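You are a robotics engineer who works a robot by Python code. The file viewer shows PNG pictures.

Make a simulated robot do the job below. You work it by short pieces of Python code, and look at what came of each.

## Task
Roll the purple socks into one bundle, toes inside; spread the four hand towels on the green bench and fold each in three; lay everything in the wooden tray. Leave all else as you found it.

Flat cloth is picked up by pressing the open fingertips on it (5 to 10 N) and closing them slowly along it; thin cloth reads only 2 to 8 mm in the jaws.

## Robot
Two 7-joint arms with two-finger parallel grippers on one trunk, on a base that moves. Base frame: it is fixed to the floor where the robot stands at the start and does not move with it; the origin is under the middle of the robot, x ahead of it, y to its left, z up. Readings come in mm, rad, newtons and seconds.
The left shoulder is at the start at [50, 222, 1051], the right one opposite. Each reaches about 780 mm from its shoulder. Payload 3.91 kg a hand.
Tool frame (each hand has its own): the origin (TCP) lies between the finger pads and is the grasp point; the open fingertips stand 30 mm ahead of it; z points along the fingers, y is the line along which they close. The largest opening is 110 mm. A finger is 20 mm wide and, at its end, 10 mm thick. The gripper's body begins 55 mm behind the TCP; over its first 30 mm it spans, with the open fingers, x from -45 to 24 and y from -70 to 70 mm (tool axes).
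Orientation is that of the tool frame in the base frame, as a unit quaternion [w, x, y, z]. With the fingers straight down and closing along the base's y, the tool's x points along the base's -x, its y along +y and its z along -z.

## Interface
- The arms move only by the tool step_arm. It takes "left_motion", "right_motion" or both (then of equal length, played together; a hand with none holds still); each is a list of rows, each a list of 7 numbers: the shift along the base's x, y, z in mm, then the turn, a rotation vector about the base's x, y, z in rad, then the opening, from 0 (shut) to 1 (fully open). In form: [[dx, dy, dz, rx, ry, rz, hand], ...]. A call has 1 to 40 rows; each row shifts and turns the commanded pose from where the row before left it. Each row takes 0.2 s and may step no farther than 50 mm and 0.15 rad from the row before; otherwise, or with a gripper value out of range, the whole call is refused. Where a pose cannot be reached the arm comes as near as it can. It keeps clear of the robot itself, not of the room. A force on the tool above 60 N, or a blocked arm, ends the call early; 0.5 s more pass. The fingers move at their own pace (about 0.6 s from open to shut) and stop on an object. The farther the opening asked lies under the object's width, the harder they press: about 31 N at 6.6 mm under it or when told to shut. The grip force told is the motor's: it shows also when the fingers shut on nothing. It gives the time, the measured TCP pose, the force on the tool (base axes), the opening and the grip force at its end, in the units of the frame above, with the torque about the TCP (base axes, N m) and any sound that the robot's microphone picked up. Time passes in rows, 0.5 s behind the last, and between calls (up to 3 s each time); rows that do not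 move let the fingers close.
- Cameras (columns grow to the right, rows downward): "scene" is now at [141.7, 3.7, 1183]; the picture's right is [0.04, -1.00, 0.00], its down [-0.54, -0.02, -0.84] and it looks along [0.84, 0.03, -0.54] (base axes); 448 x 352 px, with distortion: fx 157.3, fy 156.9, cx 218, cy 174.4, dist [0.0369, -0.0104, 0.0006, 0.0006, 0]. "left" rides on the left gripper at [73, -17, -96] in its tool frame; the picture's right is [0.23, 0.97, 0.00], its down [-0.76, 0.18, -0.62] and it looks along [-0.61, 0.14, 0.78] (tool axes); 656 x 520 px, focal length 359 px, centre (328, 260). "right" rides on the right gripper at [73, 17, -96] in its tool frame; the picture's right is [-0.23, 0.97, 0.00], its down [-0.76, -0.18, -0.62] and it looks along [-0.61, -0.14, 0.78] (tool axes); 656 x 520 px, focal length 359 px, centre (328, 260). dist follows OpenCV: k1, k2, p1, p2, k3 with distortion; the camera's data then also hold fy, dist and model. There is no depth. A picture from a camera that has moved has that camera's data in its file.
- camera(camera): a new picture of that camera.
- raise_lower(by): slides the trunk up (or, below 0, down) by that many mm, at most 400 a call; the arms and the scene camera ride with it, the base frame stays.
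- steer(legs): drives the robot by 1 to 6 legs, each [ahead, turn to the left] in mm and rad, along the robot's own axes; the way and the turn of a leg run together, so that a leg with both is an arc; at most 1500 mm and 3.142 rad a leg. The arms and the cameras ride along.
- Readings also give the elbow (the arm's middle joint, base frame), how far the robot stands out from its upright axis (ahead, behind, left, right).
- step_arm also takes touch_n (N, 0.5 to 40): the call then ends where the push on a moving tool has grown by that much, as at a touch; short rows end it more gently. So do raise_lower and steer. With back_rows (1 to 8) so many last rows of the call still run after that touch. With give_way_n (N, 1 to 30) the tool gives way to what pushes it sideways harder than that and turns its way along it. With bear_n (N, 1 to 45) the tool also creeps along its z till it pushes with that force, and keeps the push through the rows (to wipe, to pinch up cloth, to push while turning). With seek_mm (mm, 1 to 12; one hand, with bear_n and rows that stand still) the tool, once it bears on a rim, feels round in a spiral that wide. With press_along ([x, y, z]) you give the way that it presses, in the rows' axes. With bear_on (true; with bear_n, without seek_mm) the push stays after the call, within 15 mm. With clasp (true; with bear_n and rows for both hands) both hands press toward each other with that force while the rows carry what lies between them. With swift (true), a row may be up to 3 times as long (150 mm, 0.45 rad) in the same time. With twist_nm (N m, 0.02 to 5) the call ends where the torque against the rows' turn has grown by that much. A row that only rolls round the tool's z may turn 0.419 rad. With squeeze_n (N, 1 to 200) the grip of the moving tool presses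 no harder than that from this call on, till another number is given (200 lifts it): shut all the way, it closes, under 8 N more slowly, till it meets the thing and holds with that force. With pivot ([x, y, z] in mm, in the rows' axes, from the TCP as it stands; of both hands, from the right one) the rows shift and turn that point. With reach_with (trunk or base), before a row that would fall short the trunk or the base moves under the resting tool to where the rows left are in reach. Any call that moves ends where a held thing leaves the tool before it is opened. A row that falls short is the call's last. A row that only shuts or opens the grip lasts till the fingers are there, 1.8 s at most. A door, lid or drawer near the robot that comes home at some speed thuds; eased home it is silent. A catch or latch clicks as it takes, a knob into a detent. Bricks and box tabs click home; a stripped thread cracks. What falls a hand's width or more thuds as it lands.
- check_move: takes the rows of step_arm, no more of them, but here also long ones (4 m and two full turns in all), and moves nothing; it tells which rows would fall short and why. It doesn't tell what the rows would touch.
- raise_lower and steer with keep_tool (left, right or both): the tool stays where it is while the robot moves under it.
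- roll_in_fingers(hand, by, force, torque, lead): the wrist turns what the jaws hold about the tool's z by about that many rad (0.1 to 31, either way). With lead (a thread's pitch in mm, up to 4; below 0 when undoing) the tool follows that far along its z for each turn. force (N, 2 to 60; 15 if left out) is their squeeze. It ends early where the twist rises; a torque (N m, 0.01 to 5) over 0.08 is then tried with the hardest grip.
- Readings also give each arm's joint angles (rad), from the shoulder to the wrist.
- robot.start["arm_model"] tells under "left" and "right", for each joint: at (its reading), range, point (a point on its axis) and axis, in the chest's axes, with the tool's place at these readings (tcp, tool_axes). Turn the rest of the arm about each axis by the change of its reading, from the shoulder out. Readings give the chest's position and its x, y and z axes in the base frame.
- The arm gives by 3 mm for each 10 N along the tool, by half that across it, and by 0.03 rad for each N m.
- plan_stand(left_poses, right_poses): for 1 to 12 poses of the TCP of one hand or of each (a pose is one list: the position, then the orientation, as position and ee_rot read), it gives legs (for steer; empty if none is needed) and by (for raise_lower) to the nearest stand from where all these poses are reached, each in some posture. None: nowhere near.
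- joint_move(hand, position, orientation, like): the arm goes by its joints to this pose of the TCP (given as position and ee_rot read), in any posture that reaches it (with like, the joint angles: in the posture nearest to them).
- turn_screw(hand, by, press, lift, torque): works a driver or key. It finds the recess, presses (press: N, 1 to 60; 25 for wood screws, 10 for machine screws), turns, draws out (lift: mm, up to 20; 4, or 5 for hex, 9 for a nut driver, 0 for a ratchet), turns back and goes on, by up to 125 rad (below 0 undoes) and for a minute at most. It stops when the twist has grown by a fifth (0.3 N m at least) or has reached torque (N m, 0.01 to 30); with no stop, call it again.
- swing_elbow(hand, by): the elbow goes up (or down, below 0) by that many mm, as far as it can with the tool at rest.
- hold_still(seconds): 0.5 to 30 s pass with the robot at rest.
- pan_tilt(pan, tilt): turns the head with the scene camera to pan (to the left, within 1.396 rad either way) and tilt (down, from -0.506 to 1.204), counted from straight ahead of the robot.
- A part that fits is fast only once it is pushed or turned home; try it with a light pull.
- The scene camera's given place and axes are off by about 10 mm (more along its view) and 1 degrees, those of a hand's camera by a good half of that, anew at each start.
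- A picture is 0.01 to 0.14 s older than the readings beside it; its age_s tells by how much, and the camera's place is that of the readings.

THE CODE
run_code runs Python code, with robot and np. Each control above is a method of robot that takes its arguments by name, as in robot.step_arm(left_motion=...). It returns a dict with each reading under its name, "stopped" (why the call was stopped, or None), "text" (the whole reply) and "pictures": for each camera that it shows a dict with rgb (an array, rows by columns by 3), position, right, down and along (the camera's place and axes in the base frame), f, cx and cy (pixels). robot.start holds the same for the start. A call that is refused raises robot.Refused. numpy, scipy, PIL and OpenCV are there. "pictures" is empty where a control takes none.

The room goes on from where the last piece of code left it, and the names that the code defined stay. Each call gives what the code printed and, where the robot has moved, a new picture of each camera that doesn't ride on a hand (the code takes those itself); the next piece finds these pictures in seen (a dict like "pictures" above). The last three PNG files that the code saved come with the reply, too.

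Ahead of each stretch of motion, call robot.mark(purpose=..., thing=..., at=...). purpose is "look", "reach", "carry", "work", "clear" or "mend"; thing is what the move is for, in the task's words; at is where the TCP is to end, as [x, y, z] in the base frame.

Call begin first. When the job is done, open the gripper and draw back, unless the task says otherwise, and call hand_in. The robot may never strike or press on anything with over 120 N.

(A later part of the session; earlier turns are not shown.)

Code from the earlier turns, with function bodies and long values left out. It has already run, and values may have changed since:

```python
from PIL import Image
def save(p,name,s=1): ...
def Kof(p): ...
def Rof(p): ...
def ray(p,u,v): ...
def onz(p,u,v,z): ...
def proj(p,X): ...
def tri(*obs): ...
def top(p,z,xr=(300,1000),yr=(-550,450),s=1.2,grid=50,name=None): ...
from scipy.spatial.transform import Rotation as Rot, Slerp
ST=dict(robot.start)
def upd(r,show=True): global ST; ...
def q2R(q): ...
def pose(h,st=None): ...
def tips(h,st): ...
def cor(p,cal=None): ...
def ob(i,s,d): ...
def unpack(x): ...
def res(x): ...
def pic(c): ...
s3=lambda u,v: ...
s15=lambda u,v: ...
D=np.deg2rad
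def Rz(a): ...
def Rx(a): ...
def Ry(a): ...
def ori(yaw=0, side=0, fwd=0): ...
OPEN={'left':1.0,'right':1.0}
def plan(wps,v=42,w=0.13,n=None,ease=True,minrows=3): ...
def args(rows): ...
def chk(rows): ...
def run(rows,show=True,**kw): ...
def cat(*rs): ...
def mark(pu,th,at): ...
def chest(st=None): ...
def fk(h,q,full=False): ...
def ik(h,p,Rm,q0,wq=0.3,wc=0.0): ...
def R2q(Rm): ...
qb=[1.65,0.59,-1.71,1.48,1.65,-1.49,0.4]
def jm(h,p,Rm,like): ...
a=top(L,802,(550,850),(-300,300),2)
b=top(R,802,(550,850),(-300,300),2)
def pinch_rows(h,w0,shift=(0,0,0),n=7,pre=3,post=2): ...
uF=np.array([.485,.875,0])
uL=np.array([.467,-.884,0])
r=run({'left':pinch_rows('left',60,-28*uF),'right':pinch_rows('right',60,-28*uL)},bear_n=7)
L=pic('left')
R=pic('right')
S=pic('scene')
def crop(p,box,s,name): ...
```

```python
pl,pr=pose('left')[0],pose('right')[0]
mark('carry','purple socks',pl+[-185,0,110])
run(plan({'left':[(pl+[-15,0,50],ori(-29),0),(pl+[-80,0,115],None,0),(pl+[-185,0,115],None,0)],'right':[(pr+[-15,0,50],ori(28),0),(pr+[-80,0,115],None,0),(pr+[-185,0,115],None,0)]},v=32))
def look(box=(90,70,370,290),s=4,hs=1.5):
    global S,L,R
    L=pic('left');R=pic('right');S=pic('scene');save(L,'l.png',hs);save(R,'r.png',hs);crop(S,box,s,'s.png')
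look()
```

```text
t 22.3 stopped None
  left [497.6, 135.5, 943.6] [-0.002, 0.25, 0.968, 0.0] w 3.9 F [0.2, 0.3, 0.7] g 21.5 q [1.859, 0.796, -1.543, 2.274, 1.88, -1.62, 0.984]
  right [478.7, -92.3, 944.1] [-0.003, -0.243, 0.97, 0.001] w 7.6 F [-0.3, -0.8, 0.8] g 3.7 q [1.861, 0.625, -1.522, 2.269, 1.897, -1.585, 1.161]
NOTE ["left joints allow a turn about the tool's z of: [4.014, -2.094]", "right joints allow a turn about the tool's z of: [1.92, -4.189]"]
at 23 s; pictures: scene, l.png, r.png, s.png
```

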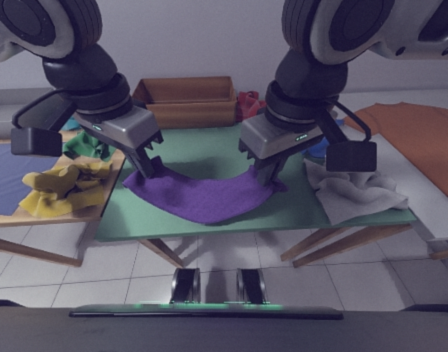

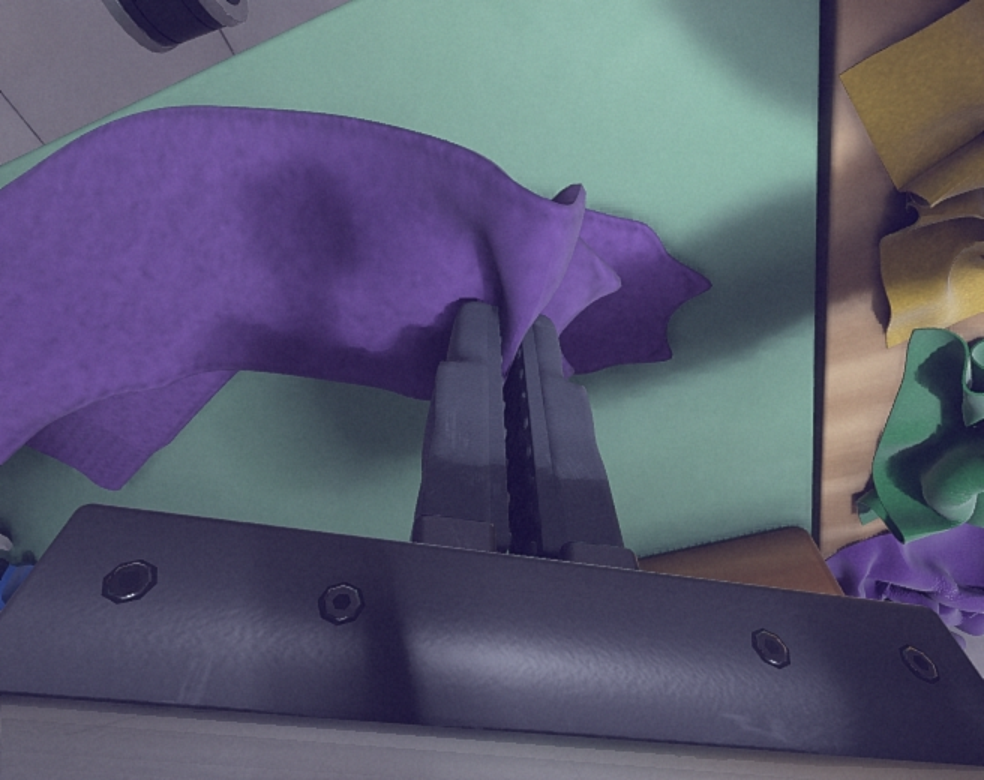

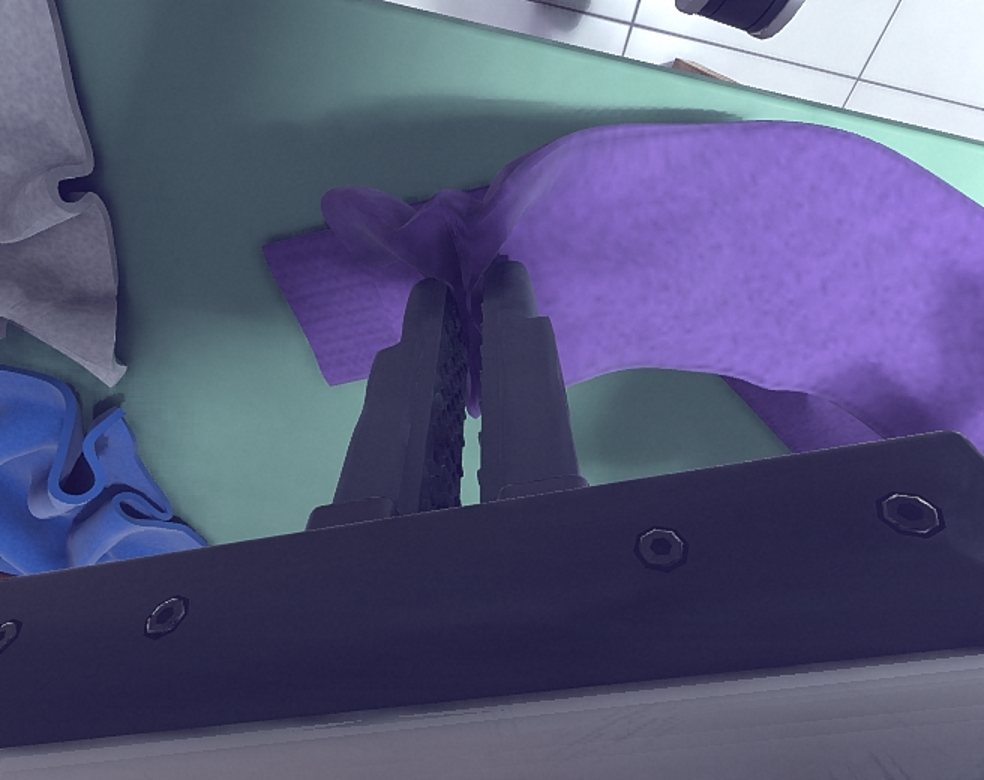

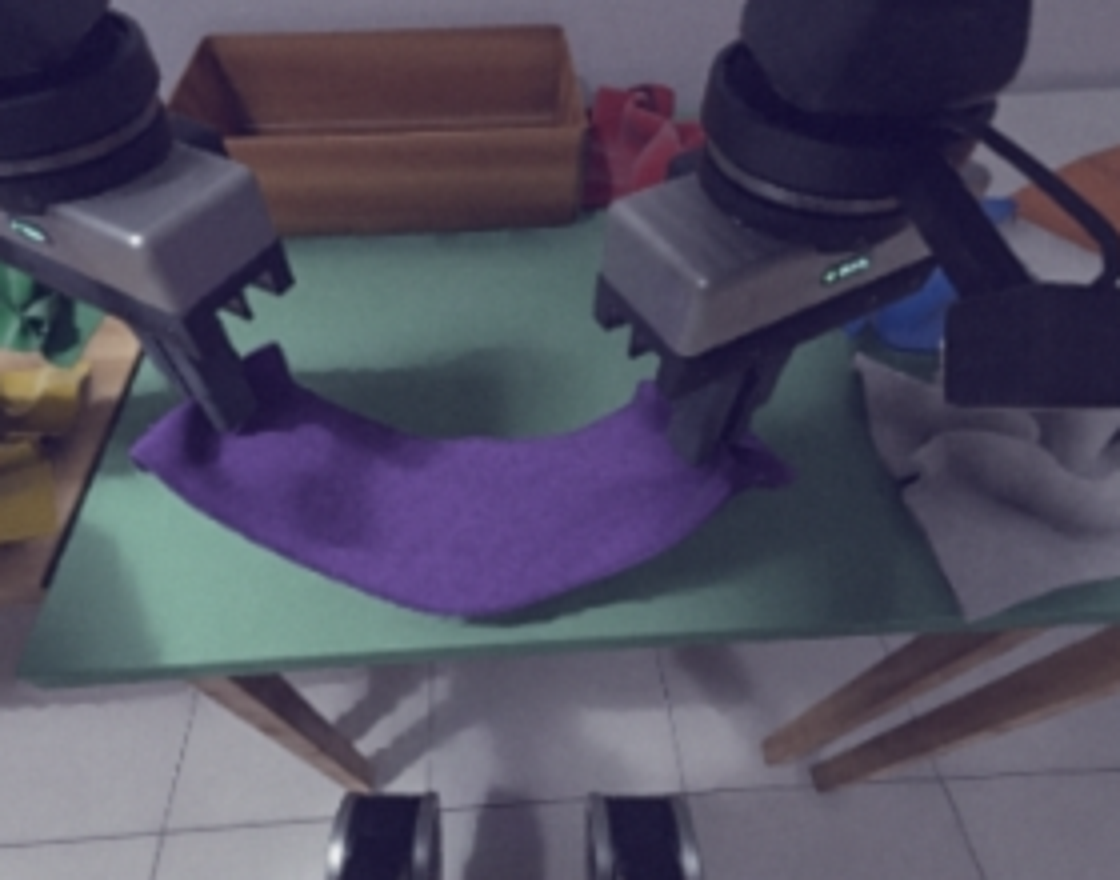

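```python
for z in range(800,900,12):
    X=onz(S,207.3,223.5,z); print(X.round(),(proj(L,X)*1.5).round(),(proj(R,X)*1.5).round())
```

```text
[440.  21. 800.] [[184. 140.]] [[769. 144.]]
[436.  20. 812.] [[161. 137.]] [[786. 140.]]
[431.  19. 824.] [[136. 134.]] [[804. 136.]]
[427.  18. 836.] [[107. 131.]] [[826. 131.]]
[423.  17. 848.] [[ 74. 127.]] [[850. 125.]]
[418.  16. 860.] [[ 37. 123.]] [[878. 119.]]
[414.  15. 872.] [[ -7. 117.]] [[910. 111.]]
[410.  14. 884.] [[-58. 111.]] [[949. 102.]]
[405.  13. 896.] [[-118.  104.]] [[994.  92.]]
at 23 s; pictures: none, as the robot has not moved
```

```python
mark('carry','purple socks',[547,135.5,836])
run(plan({'left':[([514,135.5,908],ori(-29),0),([535,135.5,878],None,0),([547,135.5,837],None,0)],'right':[([498,-92.5,908],ori(28),0),([522,-93,878],None,0),([536,-93.5,837],None,0)]},v=22))
def open_rows(w0,w1,shift=(0,0,0),n=6,pre=1,post=1):
    rows=[[0,0,0,0,0,0,w0/110]]*pre
    for i in range(n): rows.append(list(np.array(shift)/n)+[0,0,0,(w0+(w1-w0)*(i+1)/n)/110])
    rows+= [[0,0,0,0,0,0,w1/110]]*post
    return np.array(rows,float)
mark('clear','purple socks',[561,160,835])
r=run({'left':open_rows(0,62,29*uF),'right':open_rows(0,62,28*uL)},bear_n=3)
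look()
```

```text
t 24.8 stopped None
  left [547.1, 135.1, 837.4] [-0.003, 0.251, 0.968, 0.0] w 3.9 F [0.1, 0.0, 0.3] g 21.0 q [1.632, 0.756, -1.726, 2.131, 1.552, -1.454, 0.867]
  right [536.1, -93.1, 837.1] [0.0, -0.243, 0.97, 0.0] w 7.6 F [-0.1, -0.8, 1.5] g 3.3 q [1.639, 0.606, -1.731, 2.114, 1.557, -1.438, 1.012]
NOTE ["left joints allow a turn about the tool's z of: [3.84, -2.094]", "right joints allow a turn about the tool's z of: [1.92, -4.014]"]
t 26.6 stopped None
  left [560.6, 159.9, 834.4] [-0.002, 0.251, 0.968, -0.001] w 62.3 F [-0.6, -1.4, 3.2] g 0.0 q [1.623, 0.829, -1.728, 2.1, 1.546, -1.449, 0.763]
  right [548.7, -117.8, 834.3] [0.0, -0.243, 0.97, 0.002] w 61.6 F [-2.1, 0.6, 2.7] g 0.1 q [1.632, 0.689, -1.737, 2.101, 1.548, -1.433, 0.918]
NOTE ["left joints allow a turn about the tool's z of: [3.665, -2.094]", "right joints allow a turn about the tool's z of: [2.094, -3.84]"]
at 27 s; pictures: scene, l.png, r.png, s.png
```

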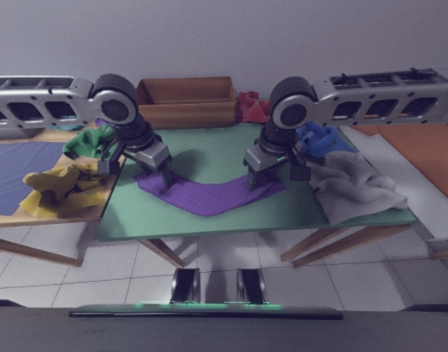

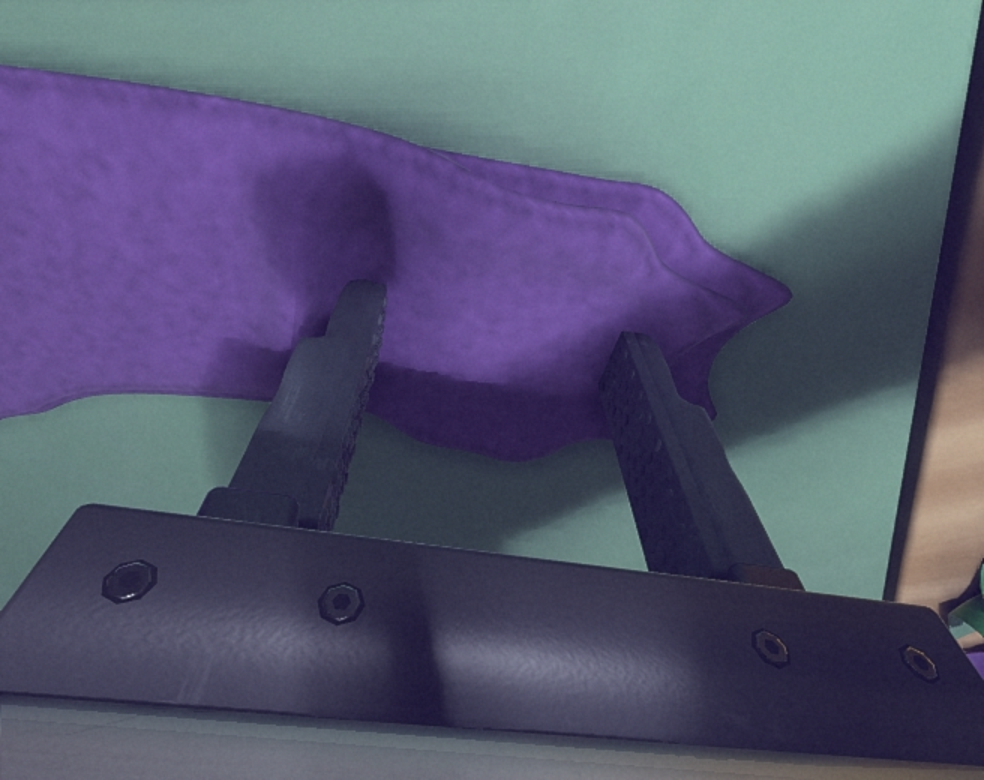

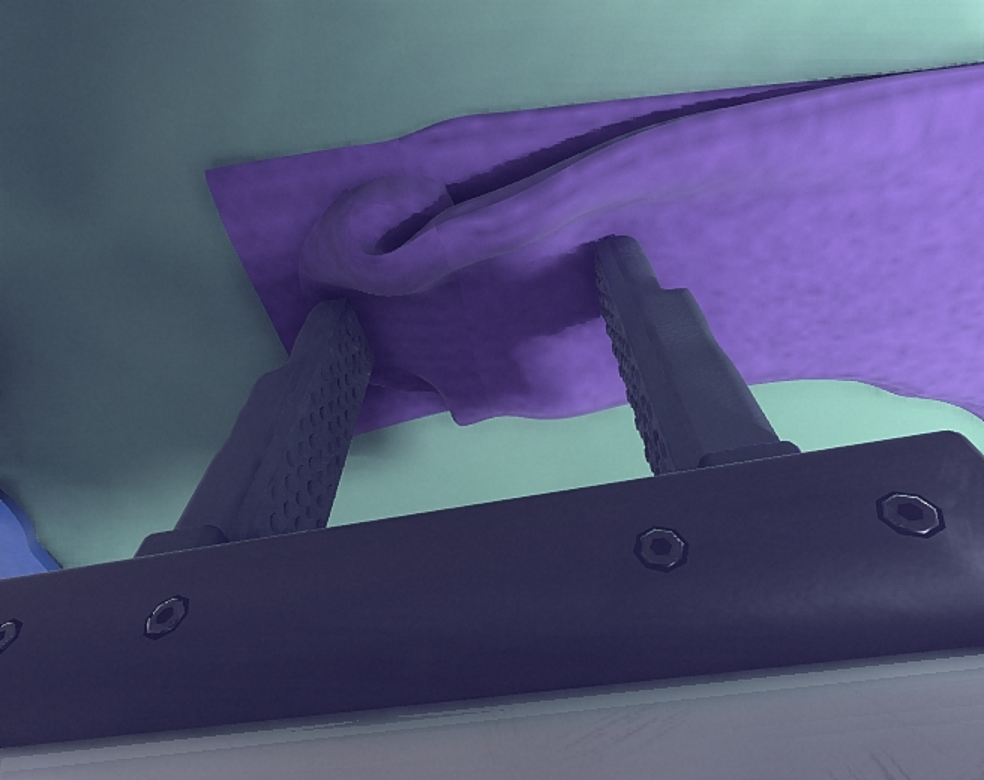

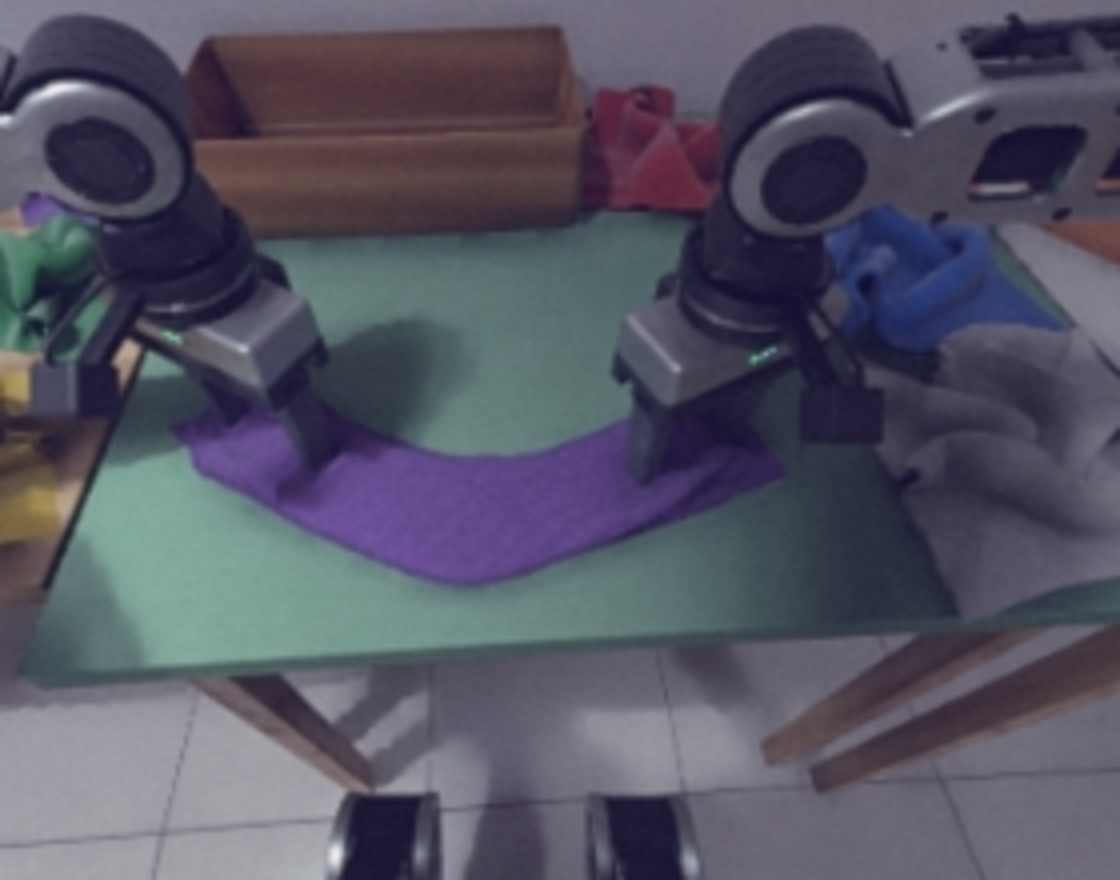

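```python
def gam(im,g=0.7): return (255*(im/255.)**g).astype(np.uint8)
a=top(L,803,(480,660),(40,260),3,grid=20);b=top(R,803,(480,660),(-220,0),3,grid=20)
Image.fromarray(gam(np.hstack([a,b]))).save('a.png')
```

```text
at 27 s; pictures: a.png
```

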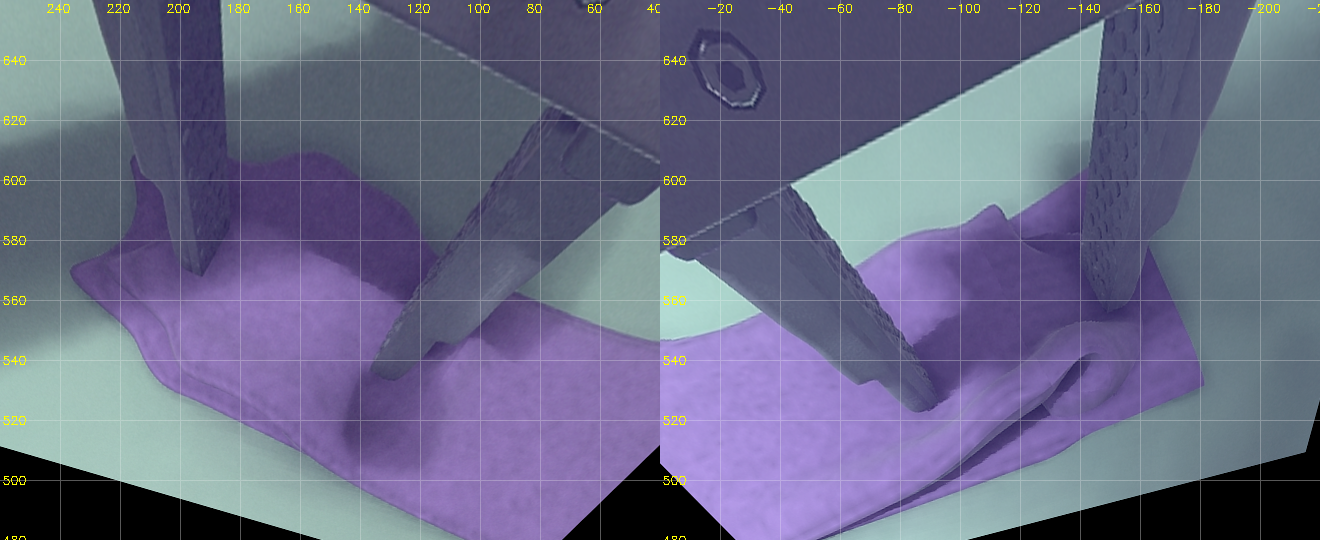

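```python
def tip(p,Rm): return np.array(p,float)-30*Rm[:,2]   # TCP for a fingertip-centre position
O=np.array([561,160,0.]);ez=np.array([0,0,1.]);ZB=800
def ft(t,h,side,w,yaw=-29,O_=None):
    u=np.array([-np.sin(D(yaw)),np.cos(D(yaw)),0]);Rm=ori(yaw,side)
    return (tip((O if O_ is None else O_)+t*u+(ZB+h)*ez,Rm),Rm,w)
mark('reach','purple socks',ft(35,3,-3,42)[0])
run(plan({'left':[ft(4,20,0,62),ft(30,20,-2,44),ft(35,7,-3,42)],'right':[([550,-120,870],ori(28),62),([555,-150,915],None,62),([560,-185,940],None,62)]},v=35))
mark('work','purple socks',ft(16,3,-3,0)[0])
r=run({'left':pinch_rows('left',42,-18*uF,n=5)},bear_n=7)
look()
```

```text
t 28.4 stopped None
  left [578.8, 192.8, 835.5] [-0.007, 0.251, 0.968, -0.022] w 43.5 F [-0.1, -0.1, 0.8] g 0.7 q [1.607, 0.927, -1.707, 2.033, 1.581, -1.442, 0.597]
  right [560.2, -185.6, 939.3] [0.001, -0.243, 0.97, 0.001] w 61.6 F [-0.3, -0.2, -0.6] g 0.0 q [1.808, 0.904, -1.569, 2.084, 1.792, -1.66, 0.698]
NOTE ["left joints allow a turn about the tool's z of: [3.491, -2.269]", "right joints allow a turn about the tool's z of: [2.269, -3.665]"]
t 30.5 stopped None
  left [570.5, 176.9, 833.1] [-0.002, 0.25, 0.968, -0.025] w 7.1 F [0.9, 1.3, 6.8] g 3.1 q [1.595, 0.899, -1.7, 2.066, 1.564, -1.429, 0.661]
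  right [559.9, -185.7, 939.3] [0.001, -0.243, 0.97, 0.001] w 61.6 F [-0.3, -0.3, -0.6] g 0.1 q [1.808, 0.904, -1.569, 2.084, 1.792, -1.66, 0.698]
NOTE ["left joints allow a turn about the tool's z of: [3.665, -2.269]"]
at 31 s; pictures: scene, l.png, r.png, s.png
```

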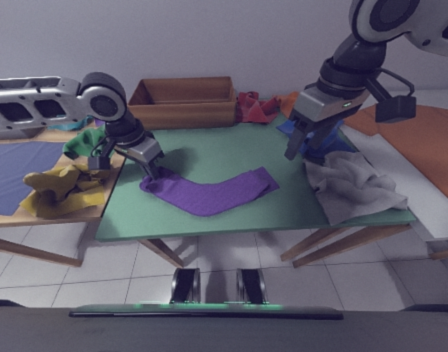

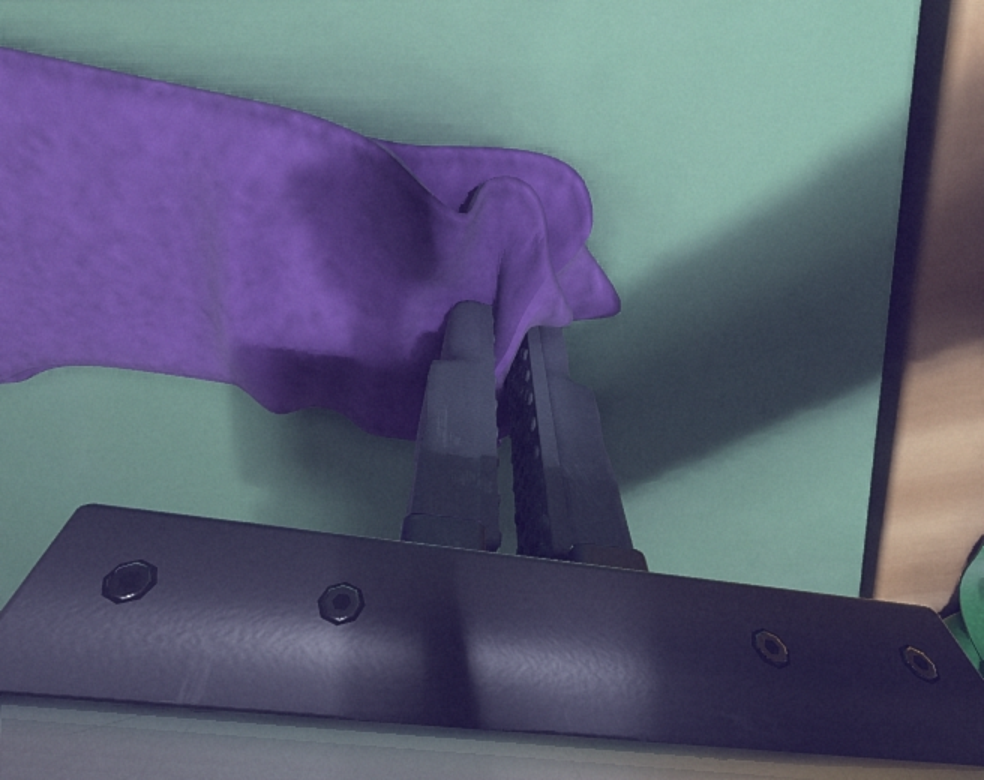

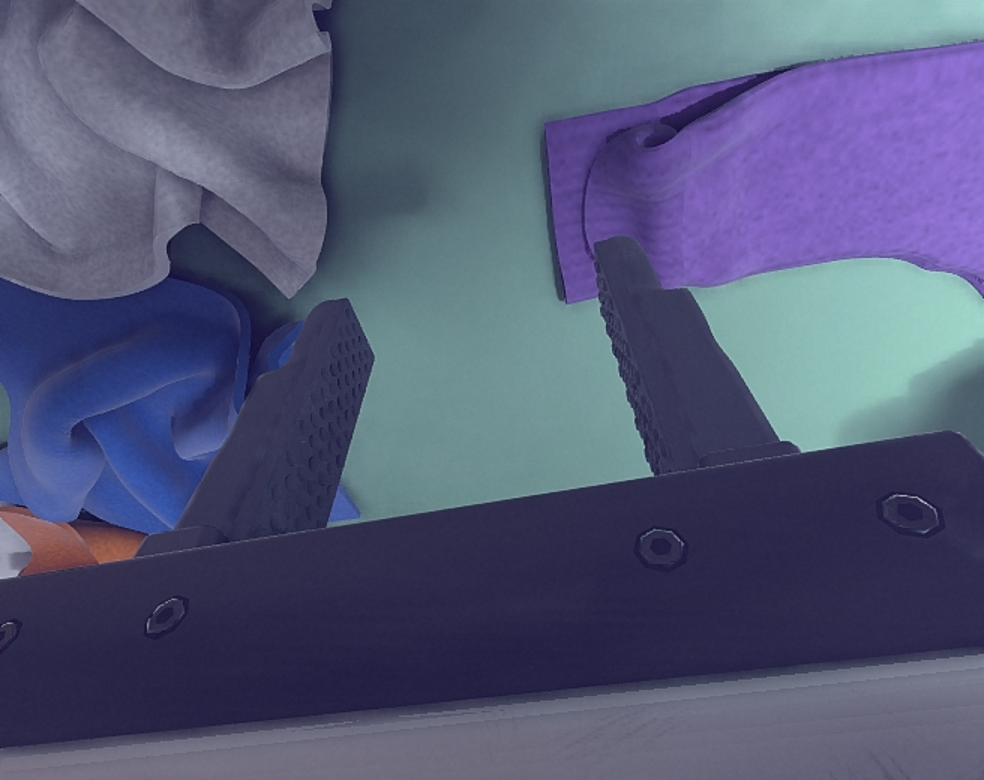

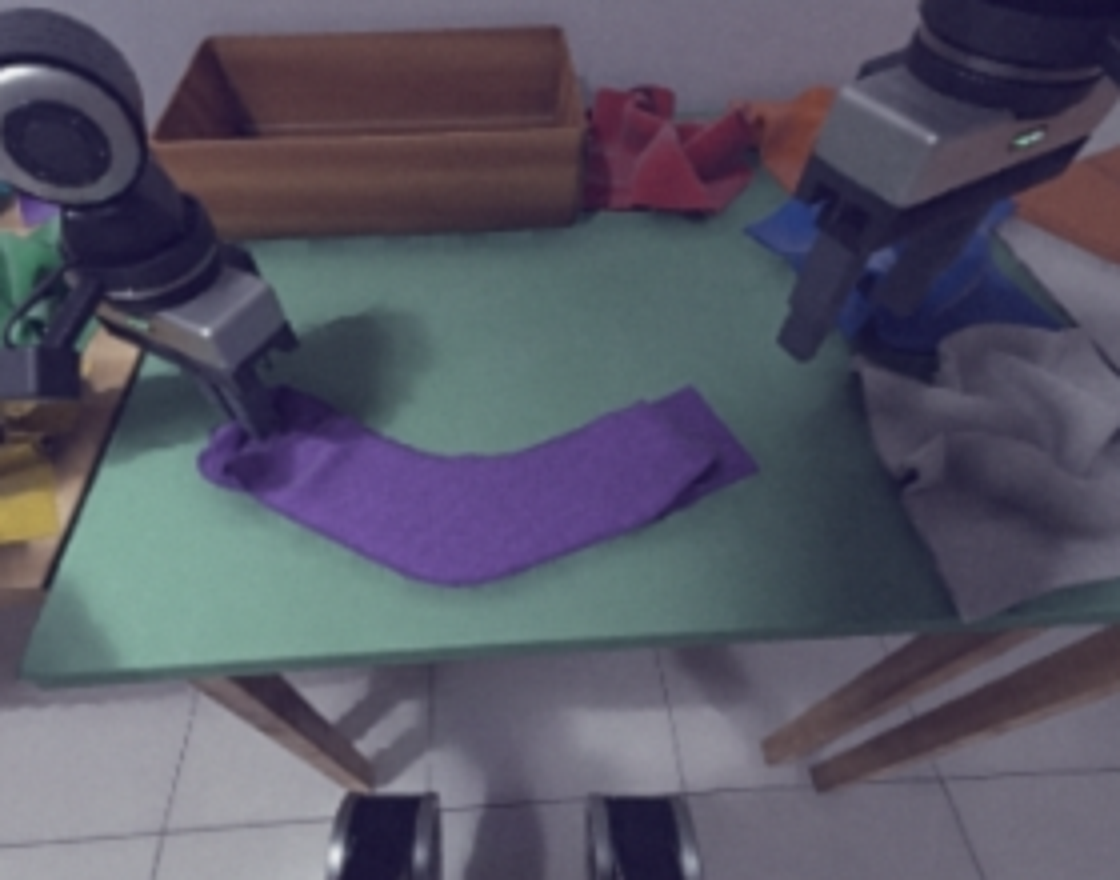

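```python
rows=plan({'left':[ft(14,22,6,0),ft(-8,34,25,0),ft(-30,16,45,0)]},v=20,w=0.12)
c=chk(rows)
if 'short' not in c['text']:
    mark('work','purple socks',ft(-30,16,45,0)[0]);run(rows);look()
```

```text
every row is in reach
t 32.9 stopped None
  left [535.5, 115.0, 835.1] [0.093, 0.231, 0.894, 0.371] w 4.4 F [-0.6, -1.8, 1.5] g 30.8 q [1.855, 0.096, -2.103, 2.08, 1.471, -1.775, 1.421]
  right [560.1, -185.5, 939.3] [0.001, -0.243, 0.97, 0.001] w 61.6 F [-0.3, -0.1, -1.0] g 0.1 q [1.81, 0.904, -1.569, 2.084, 1.794, -1.662, 0.698]
NOTE ["left joints allow a turn about the tool's z of: [4.363, -1.571]"]
at 33 s; pictures: scene, l.png, r.png, s.png
```

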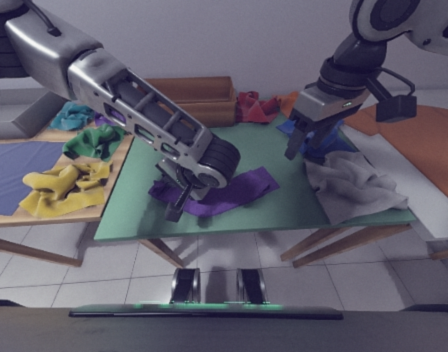

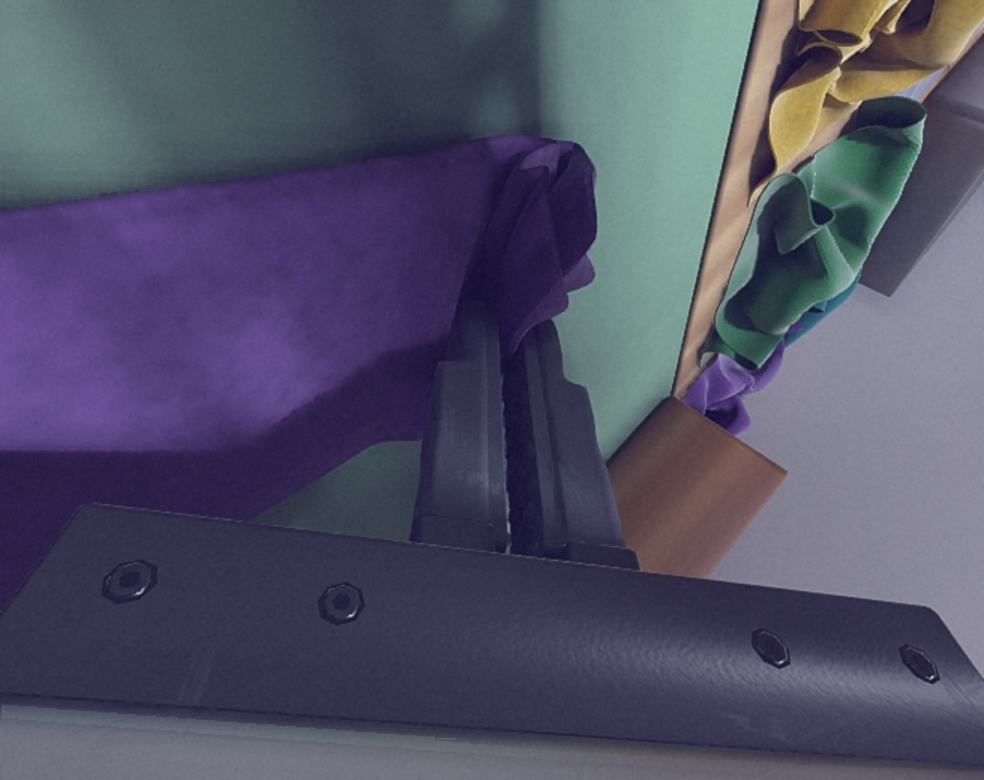

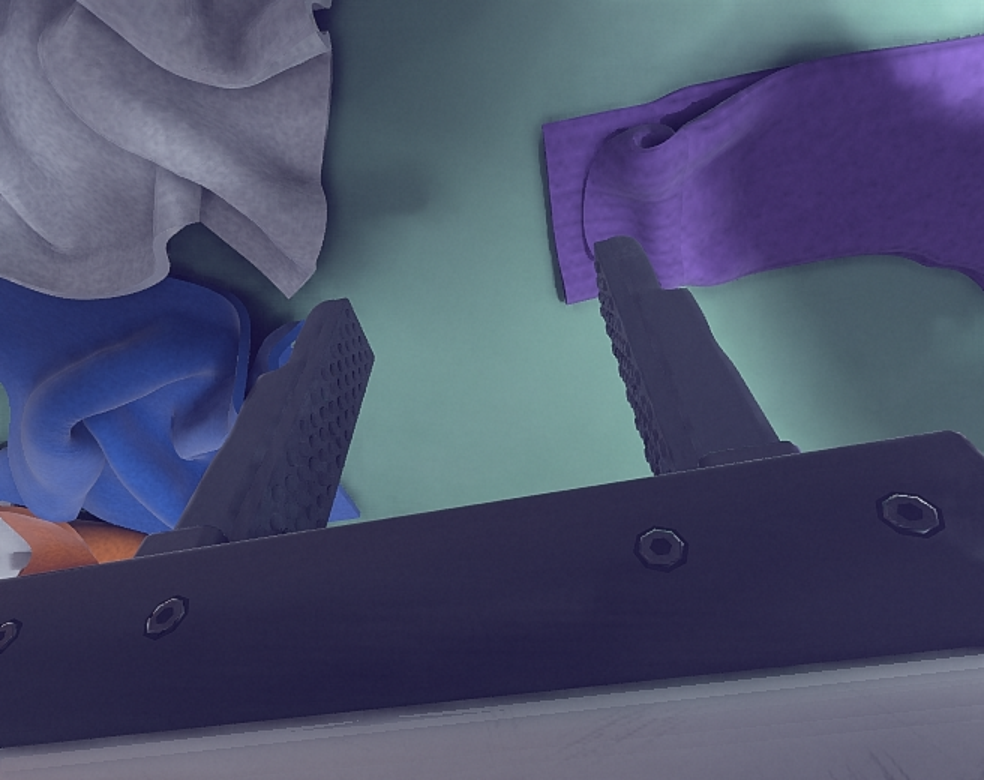

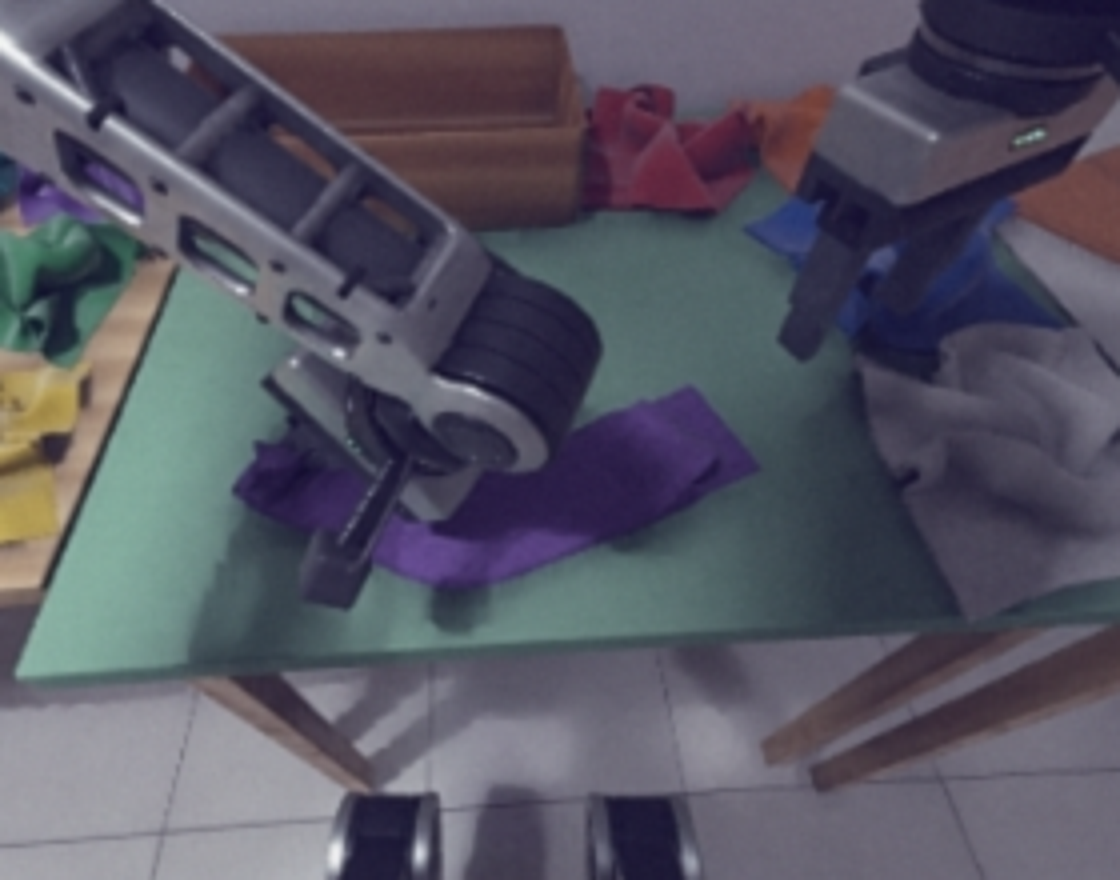

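```python
mark('work','purple socks',ft(-22,55,-5,60)[0])
rows=cat(plan({'left':[ft(-24,22,45,22)]},n=2,ease=False),plan({'left':[ft(-42,38,45,24),ft(-38,55,22,45),ft(-22,52,-5,62)]},v=20,w=0.14))
run(rows)
def rollview(xr,yr,z=812):
    global S,L,R
    L=pic('left');S=pic('scene')
    Image.fromarray(gam(L['rgb'])).resize((984,780),Image.BICUBIC).save('l.png')
    a=top(L,z,xr,yr,3,grid=20);b=top(S,z,xr,yr,3,grid=20)
    Image.fromarray(gam(np.hstack([a,b]))).save('a.png')
rollview((440,640),(20,230))
```

```text
t 36.3 stopped None
  left [554.8, 148.8, 889.4] [-0.01, 0.25, 0.967, -0.044] w 63.2 F [-0.4, 0.2, -0.2] g 0.1 q [1.881, 0.829, -1.833, 2.1, 1.805, -1.379, 0.717]
  right [560.2, -185.6, 939.2] [0.001, -0.243, 0.97, 0.001] w 61.6 F [0.1, -2.2, -1.9] g 0.0 q [1.81, 0.904, -1.569, 2.084, 1.792, -1.66, 0.698]
NOTE ["left joints allow a turn about the tool's z of: [3.665, -2.269]"]
at 36 s; pictures: scene, l.png, a.png
```

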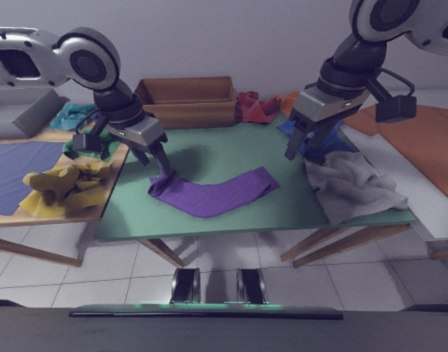

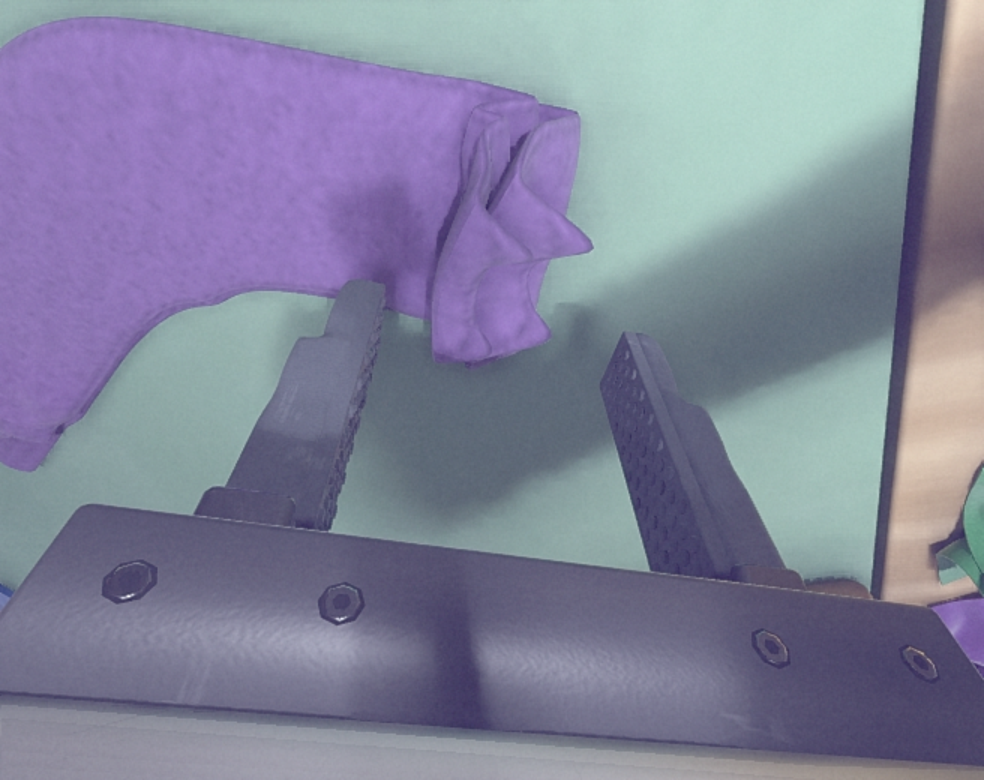

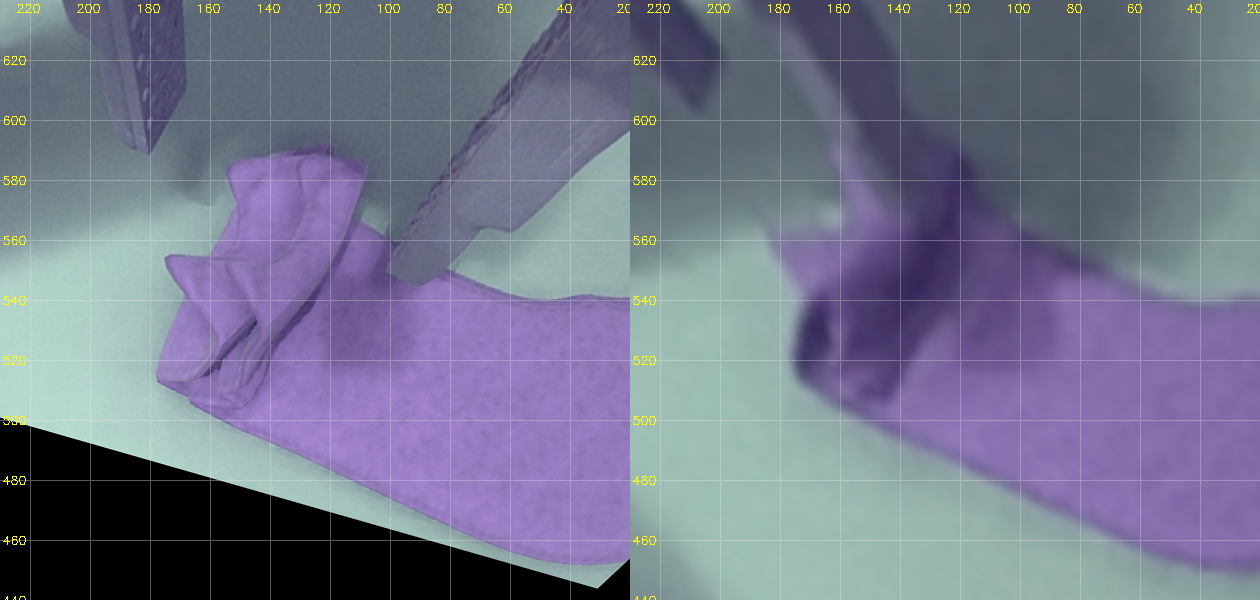

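```python
O=np.array([561,160,0.])-5*np.array([.875,-.485,0])
mark('work','purple socks',ft(-20,8.5,-30,0,-27)[0])
run(cat(plan({'left':[ft(-10,34,-26,50,-27),ft(-11,18,-30,48,-27)]},v=18,w=0.14),plan({'left':[ft(-20,8.5,-30,0,-27)]},n=5,ease=False),{'left':np.zeros((1,7))}))
rollview((440,640),(20,230))
```

```text
t 38.9 stopped stopped in row 11 (left hand): the force on the tool passed its limit at 74 N (the readings are from after the stop); the commanded pose is now the measured one
  left [567.6, 180.5, 830.0] [-0.084, 0.208, 0.9, -0.373] w 4.8 F [1.7, 2.3, -0.7] g 31.0 q [1.475, 1.066, -1.731, 1.772, 2.286, -1.216, 0.021]
  right [559.6, -186.2, 939.3] [0.001, -0.243, 0.97, 0.001] w 61.6 F [0.9, -0.5, -0.8] g 0.1 q [1.81, 0.904, -1.569, 2.084, 1.796, -1.662, 0.698]
STOPPED time_s: 38.9
left_position: [567.6, 180.5, 830.0]
left_ee_rot: [-0.084, 0.208, 0.9, -0.373]
left_wrist_force: [1.7, 2.3, -0.7]
left_moment: [-0.15, 0.34, -0.23]
left_width: 4.8
left_grip_force: 31.0
left_joint angles: [1.475, 1.066, -1.731, 1.772, 2.286, -1.216, 0.021]
left_elbow: [404.0, 472.0, 1032.0]
right_position: [559.6, -186.2, 939.3]
right_ee_rot: [0.001, -0.243, 0.97, 0.001]
right_wrist_force: [0.9, -0.5, -0.8]
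right_moment: [0.02, 0.1, -0.13]
right_width: 61.6
right_grip_force: 0.1
right_joint angles: [1.81, 0.904, -1.569, 2.084, 1.796, -1.662, 0.698]
right_elbow: [435.0, -445.0, 1098.0]
left joints allow a turn about the tool's z of: [3.142, -3.316]
trunk travel left (down, up): [-294.0, 188.0]
robot x, y, heading: [192.0, 1.9, -0.002]
stands out: [480.0, 290.0, 540.0, 500.0]
chest position: [191.6, -0.5, 1050.5]
chest axes: [[1.0, -0.0032, 0.0005], [0.0032, 1.0, -0.0003], [-0.0005, 0.0003, 1.0]]
head pan, tilt: [0.002, 0.918]
stops so far: 1, the hardest at 74 N
stopped in row 11 (left hand): the force on the tool passed its limit at 74 N (the readings are from after the stop); the commanded pose is now the measured one
NOTE ["left joints allow a turn about the tool's z of: [3.142, -3.316]", 'stops so far: 1, the hardest at 74 N', 'stopped in row 11 (left hand): the force on the tool passed its limit at 74 N (the readings are from after the stop); the commanded pose is now the measured one']
at 39 s; hardest force stop 74 N; pictures: scene, l.png, a.png
```

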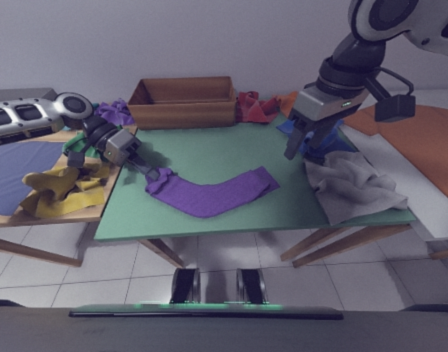

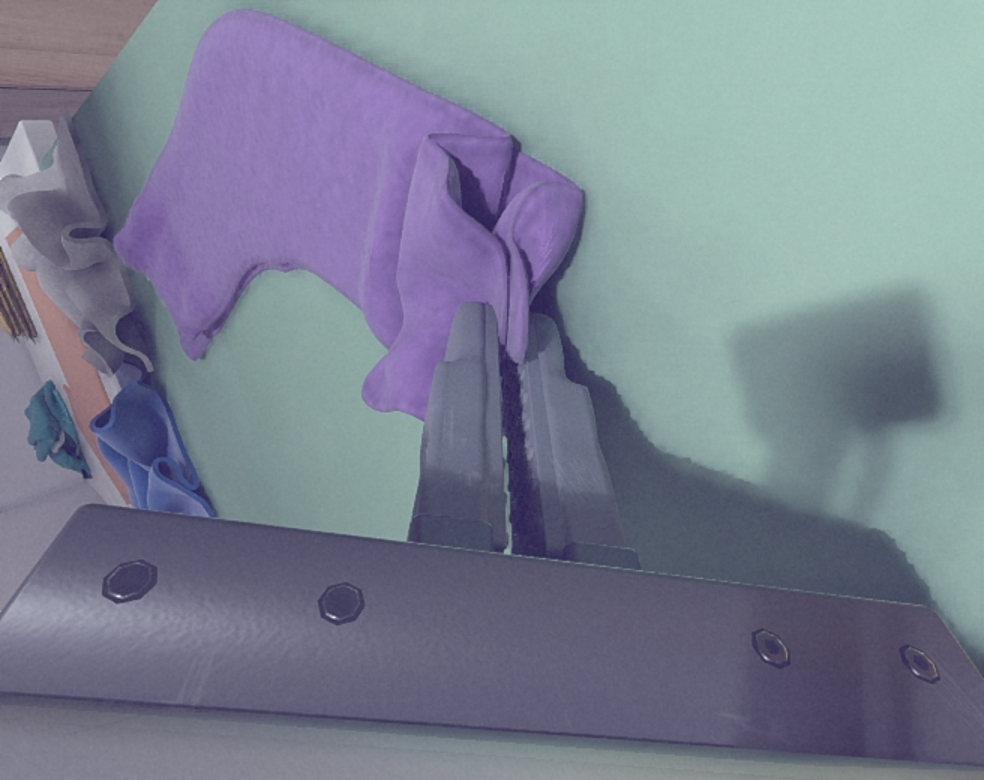

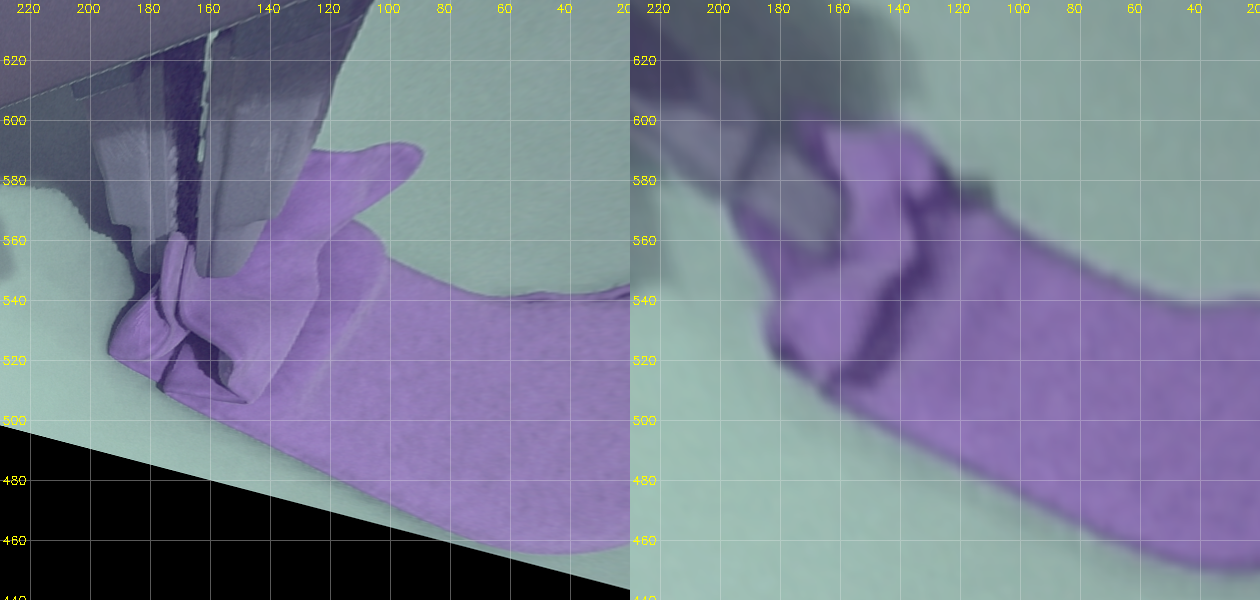

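```python
def ends(h,rows,start=None):
    p,Rm=start or pose(h); out=[]
    for r in rows:
        p=p+r[:3];Rm=Rot.from_rotvec(r[3:6]).as_matrix()@Rm;out.append((p,Rm,r[6]))
    return out
_plan=plan
def chain(*segs):
    """segs: (wps,kwargs) planned one after the other from the end of the one before"""
    global ST,OPEN
    st0,op0=ST,OPEN; ST=dict(ST);OPEN=dict(OPEN); parts=[]
    try:
        for s in segs:
            wps,kw=s if isinstance(s,tuple) else (s,{})
            rows=_plan(wps,**kw);parts.append(rows)
            for h,x in rows.items():
                p,Rm,o=ends(h,x)[-1];ST[h+'_position']=p;ST[h+'_ee_rot']=R2q(Rm);OPEN[h]=o
    finally: ST,OPEN=st0,op0
    return {h:np.vstack([r[h] for r in parts]) for h in parts[0]}
def hull(h,w):
    a=w/2;cy=-17 if h=='left' else 17
    F=[[x,s*y,30] for s in(-1,1) for y in(a,a+10) for x in(-9.5,9.5)]+[[x,s*(a+15),12] for s in(-1,1) for x in(-10,10)]
    B=[[x,y,z] for x in(-45,24) for y in(-70,70) for z in(-55,-85)]+[[x,y,-115] for x in(-45,35) for y in(-68,68)]+[[73+x,cy+y,-96+z] for x in(-22,22) for y in(-24,24) for z in(-28,14)]
    return np.array(F,float),np.array(B,float)
def intray(X,m=6):
    d=X-np.array([784,288,0]);u=d@np.array([.998,.06,0]);v=d@np.array([.06,-.998,0])
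    outer=(u>-m)&(u<200+m)&(v>-m)&(v<349+m); inner=(u>6+m)&(u<194-m)&(v>6+m)&(v<343-m)
    return outer&~inner&(X[:,2]<892+m)
def safe(rows,tol=3):
    for h,x in rows.items():
        for i,(p,Rm,o) in enumerate(ends(h,np.array(x))):
            F,B=hull(h,o*110);F=p+F@Rm.T;B=p+B@Rm.T
            A=np.vstack([F,B]);on=A[:,0]>395
            if (F[on[:len(F)],2]<ZB-tol).any(): raise Exception(f'{h} row {i} finger at {F[:,2].min():.1f}')
            if (B[on[len(F):],2]<ZB+5).any(): raise Exception(f'{h} row {i} body at {B[:,2].min():.1f}')
            if intray(A).any(): raise Exception(f'{h} row {i} tray {A[intray(A)][0].round()}')
            if (A[:,0]+0.06*A[:,1]>1000).any(): raise Exception(f'{h} row {i} wall')
def go(rows,force=False,**kw):
    if not force: safe(rows)
    if len(next(iter(rows.values())))<=40:
        c=robot.check_move(**args(rows))
        if 'every row is in reach' not in c['text'] and not force: raise Exception(c['text'])
    return run(rows,**kw)
def tipof(h):
    p,Rm=pose(h);return p+30*Rm[:,2]
def tcoord(X,yaw):
    u=np.array([-np.sin(D(yaw)),np.cos(D(yaw)),0]);d=np.array(X)-O;return round(d[:2]@u[:2],1),round(d[0]*u[1]-d[1]*u[0],1)
print(tipof('left'),tcoord(tipof('left'),-27))
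mark('work','purple socks',ft(-30,42,0,0,-27)[0])
go(plan({'left':[ft(-6,28,-32,0,-27),ft(-30,42,0,0,-27)]},v=18,w=0.14))
rollview((440,640),(20,230))
```

```text
[558.40389295 161.39579358 808.77593554] (np.float64(-0.1), np.float64(2.1))
t 41.1 stopped None
  left [543.6, 137.7, 872.6] [0.002, 0.231, 0.973, -0.003] w 4.6 F [0.9, 0.4, 0.9] g 31.3 q [1.852, 0.761, -1.843, 2.157, 1.698, -1.389, 0.894]
  right [560.4, -185.5, 938.7] [0.001, -0.243, 0.97, 0.001] w 61.6 F [-0.5, 0.0, -0.3] g 0.0 q [1.806, 0.904, -1.571, 2.084, 1.791, -1.658, 0.698]
NOTE ["left joints allow a turn about the tool's z of: [3.84, -2.094]", 'stops so far: 1, the hardest at 74 N']
at 41 s; pictures: scene, l.png, a.png
```

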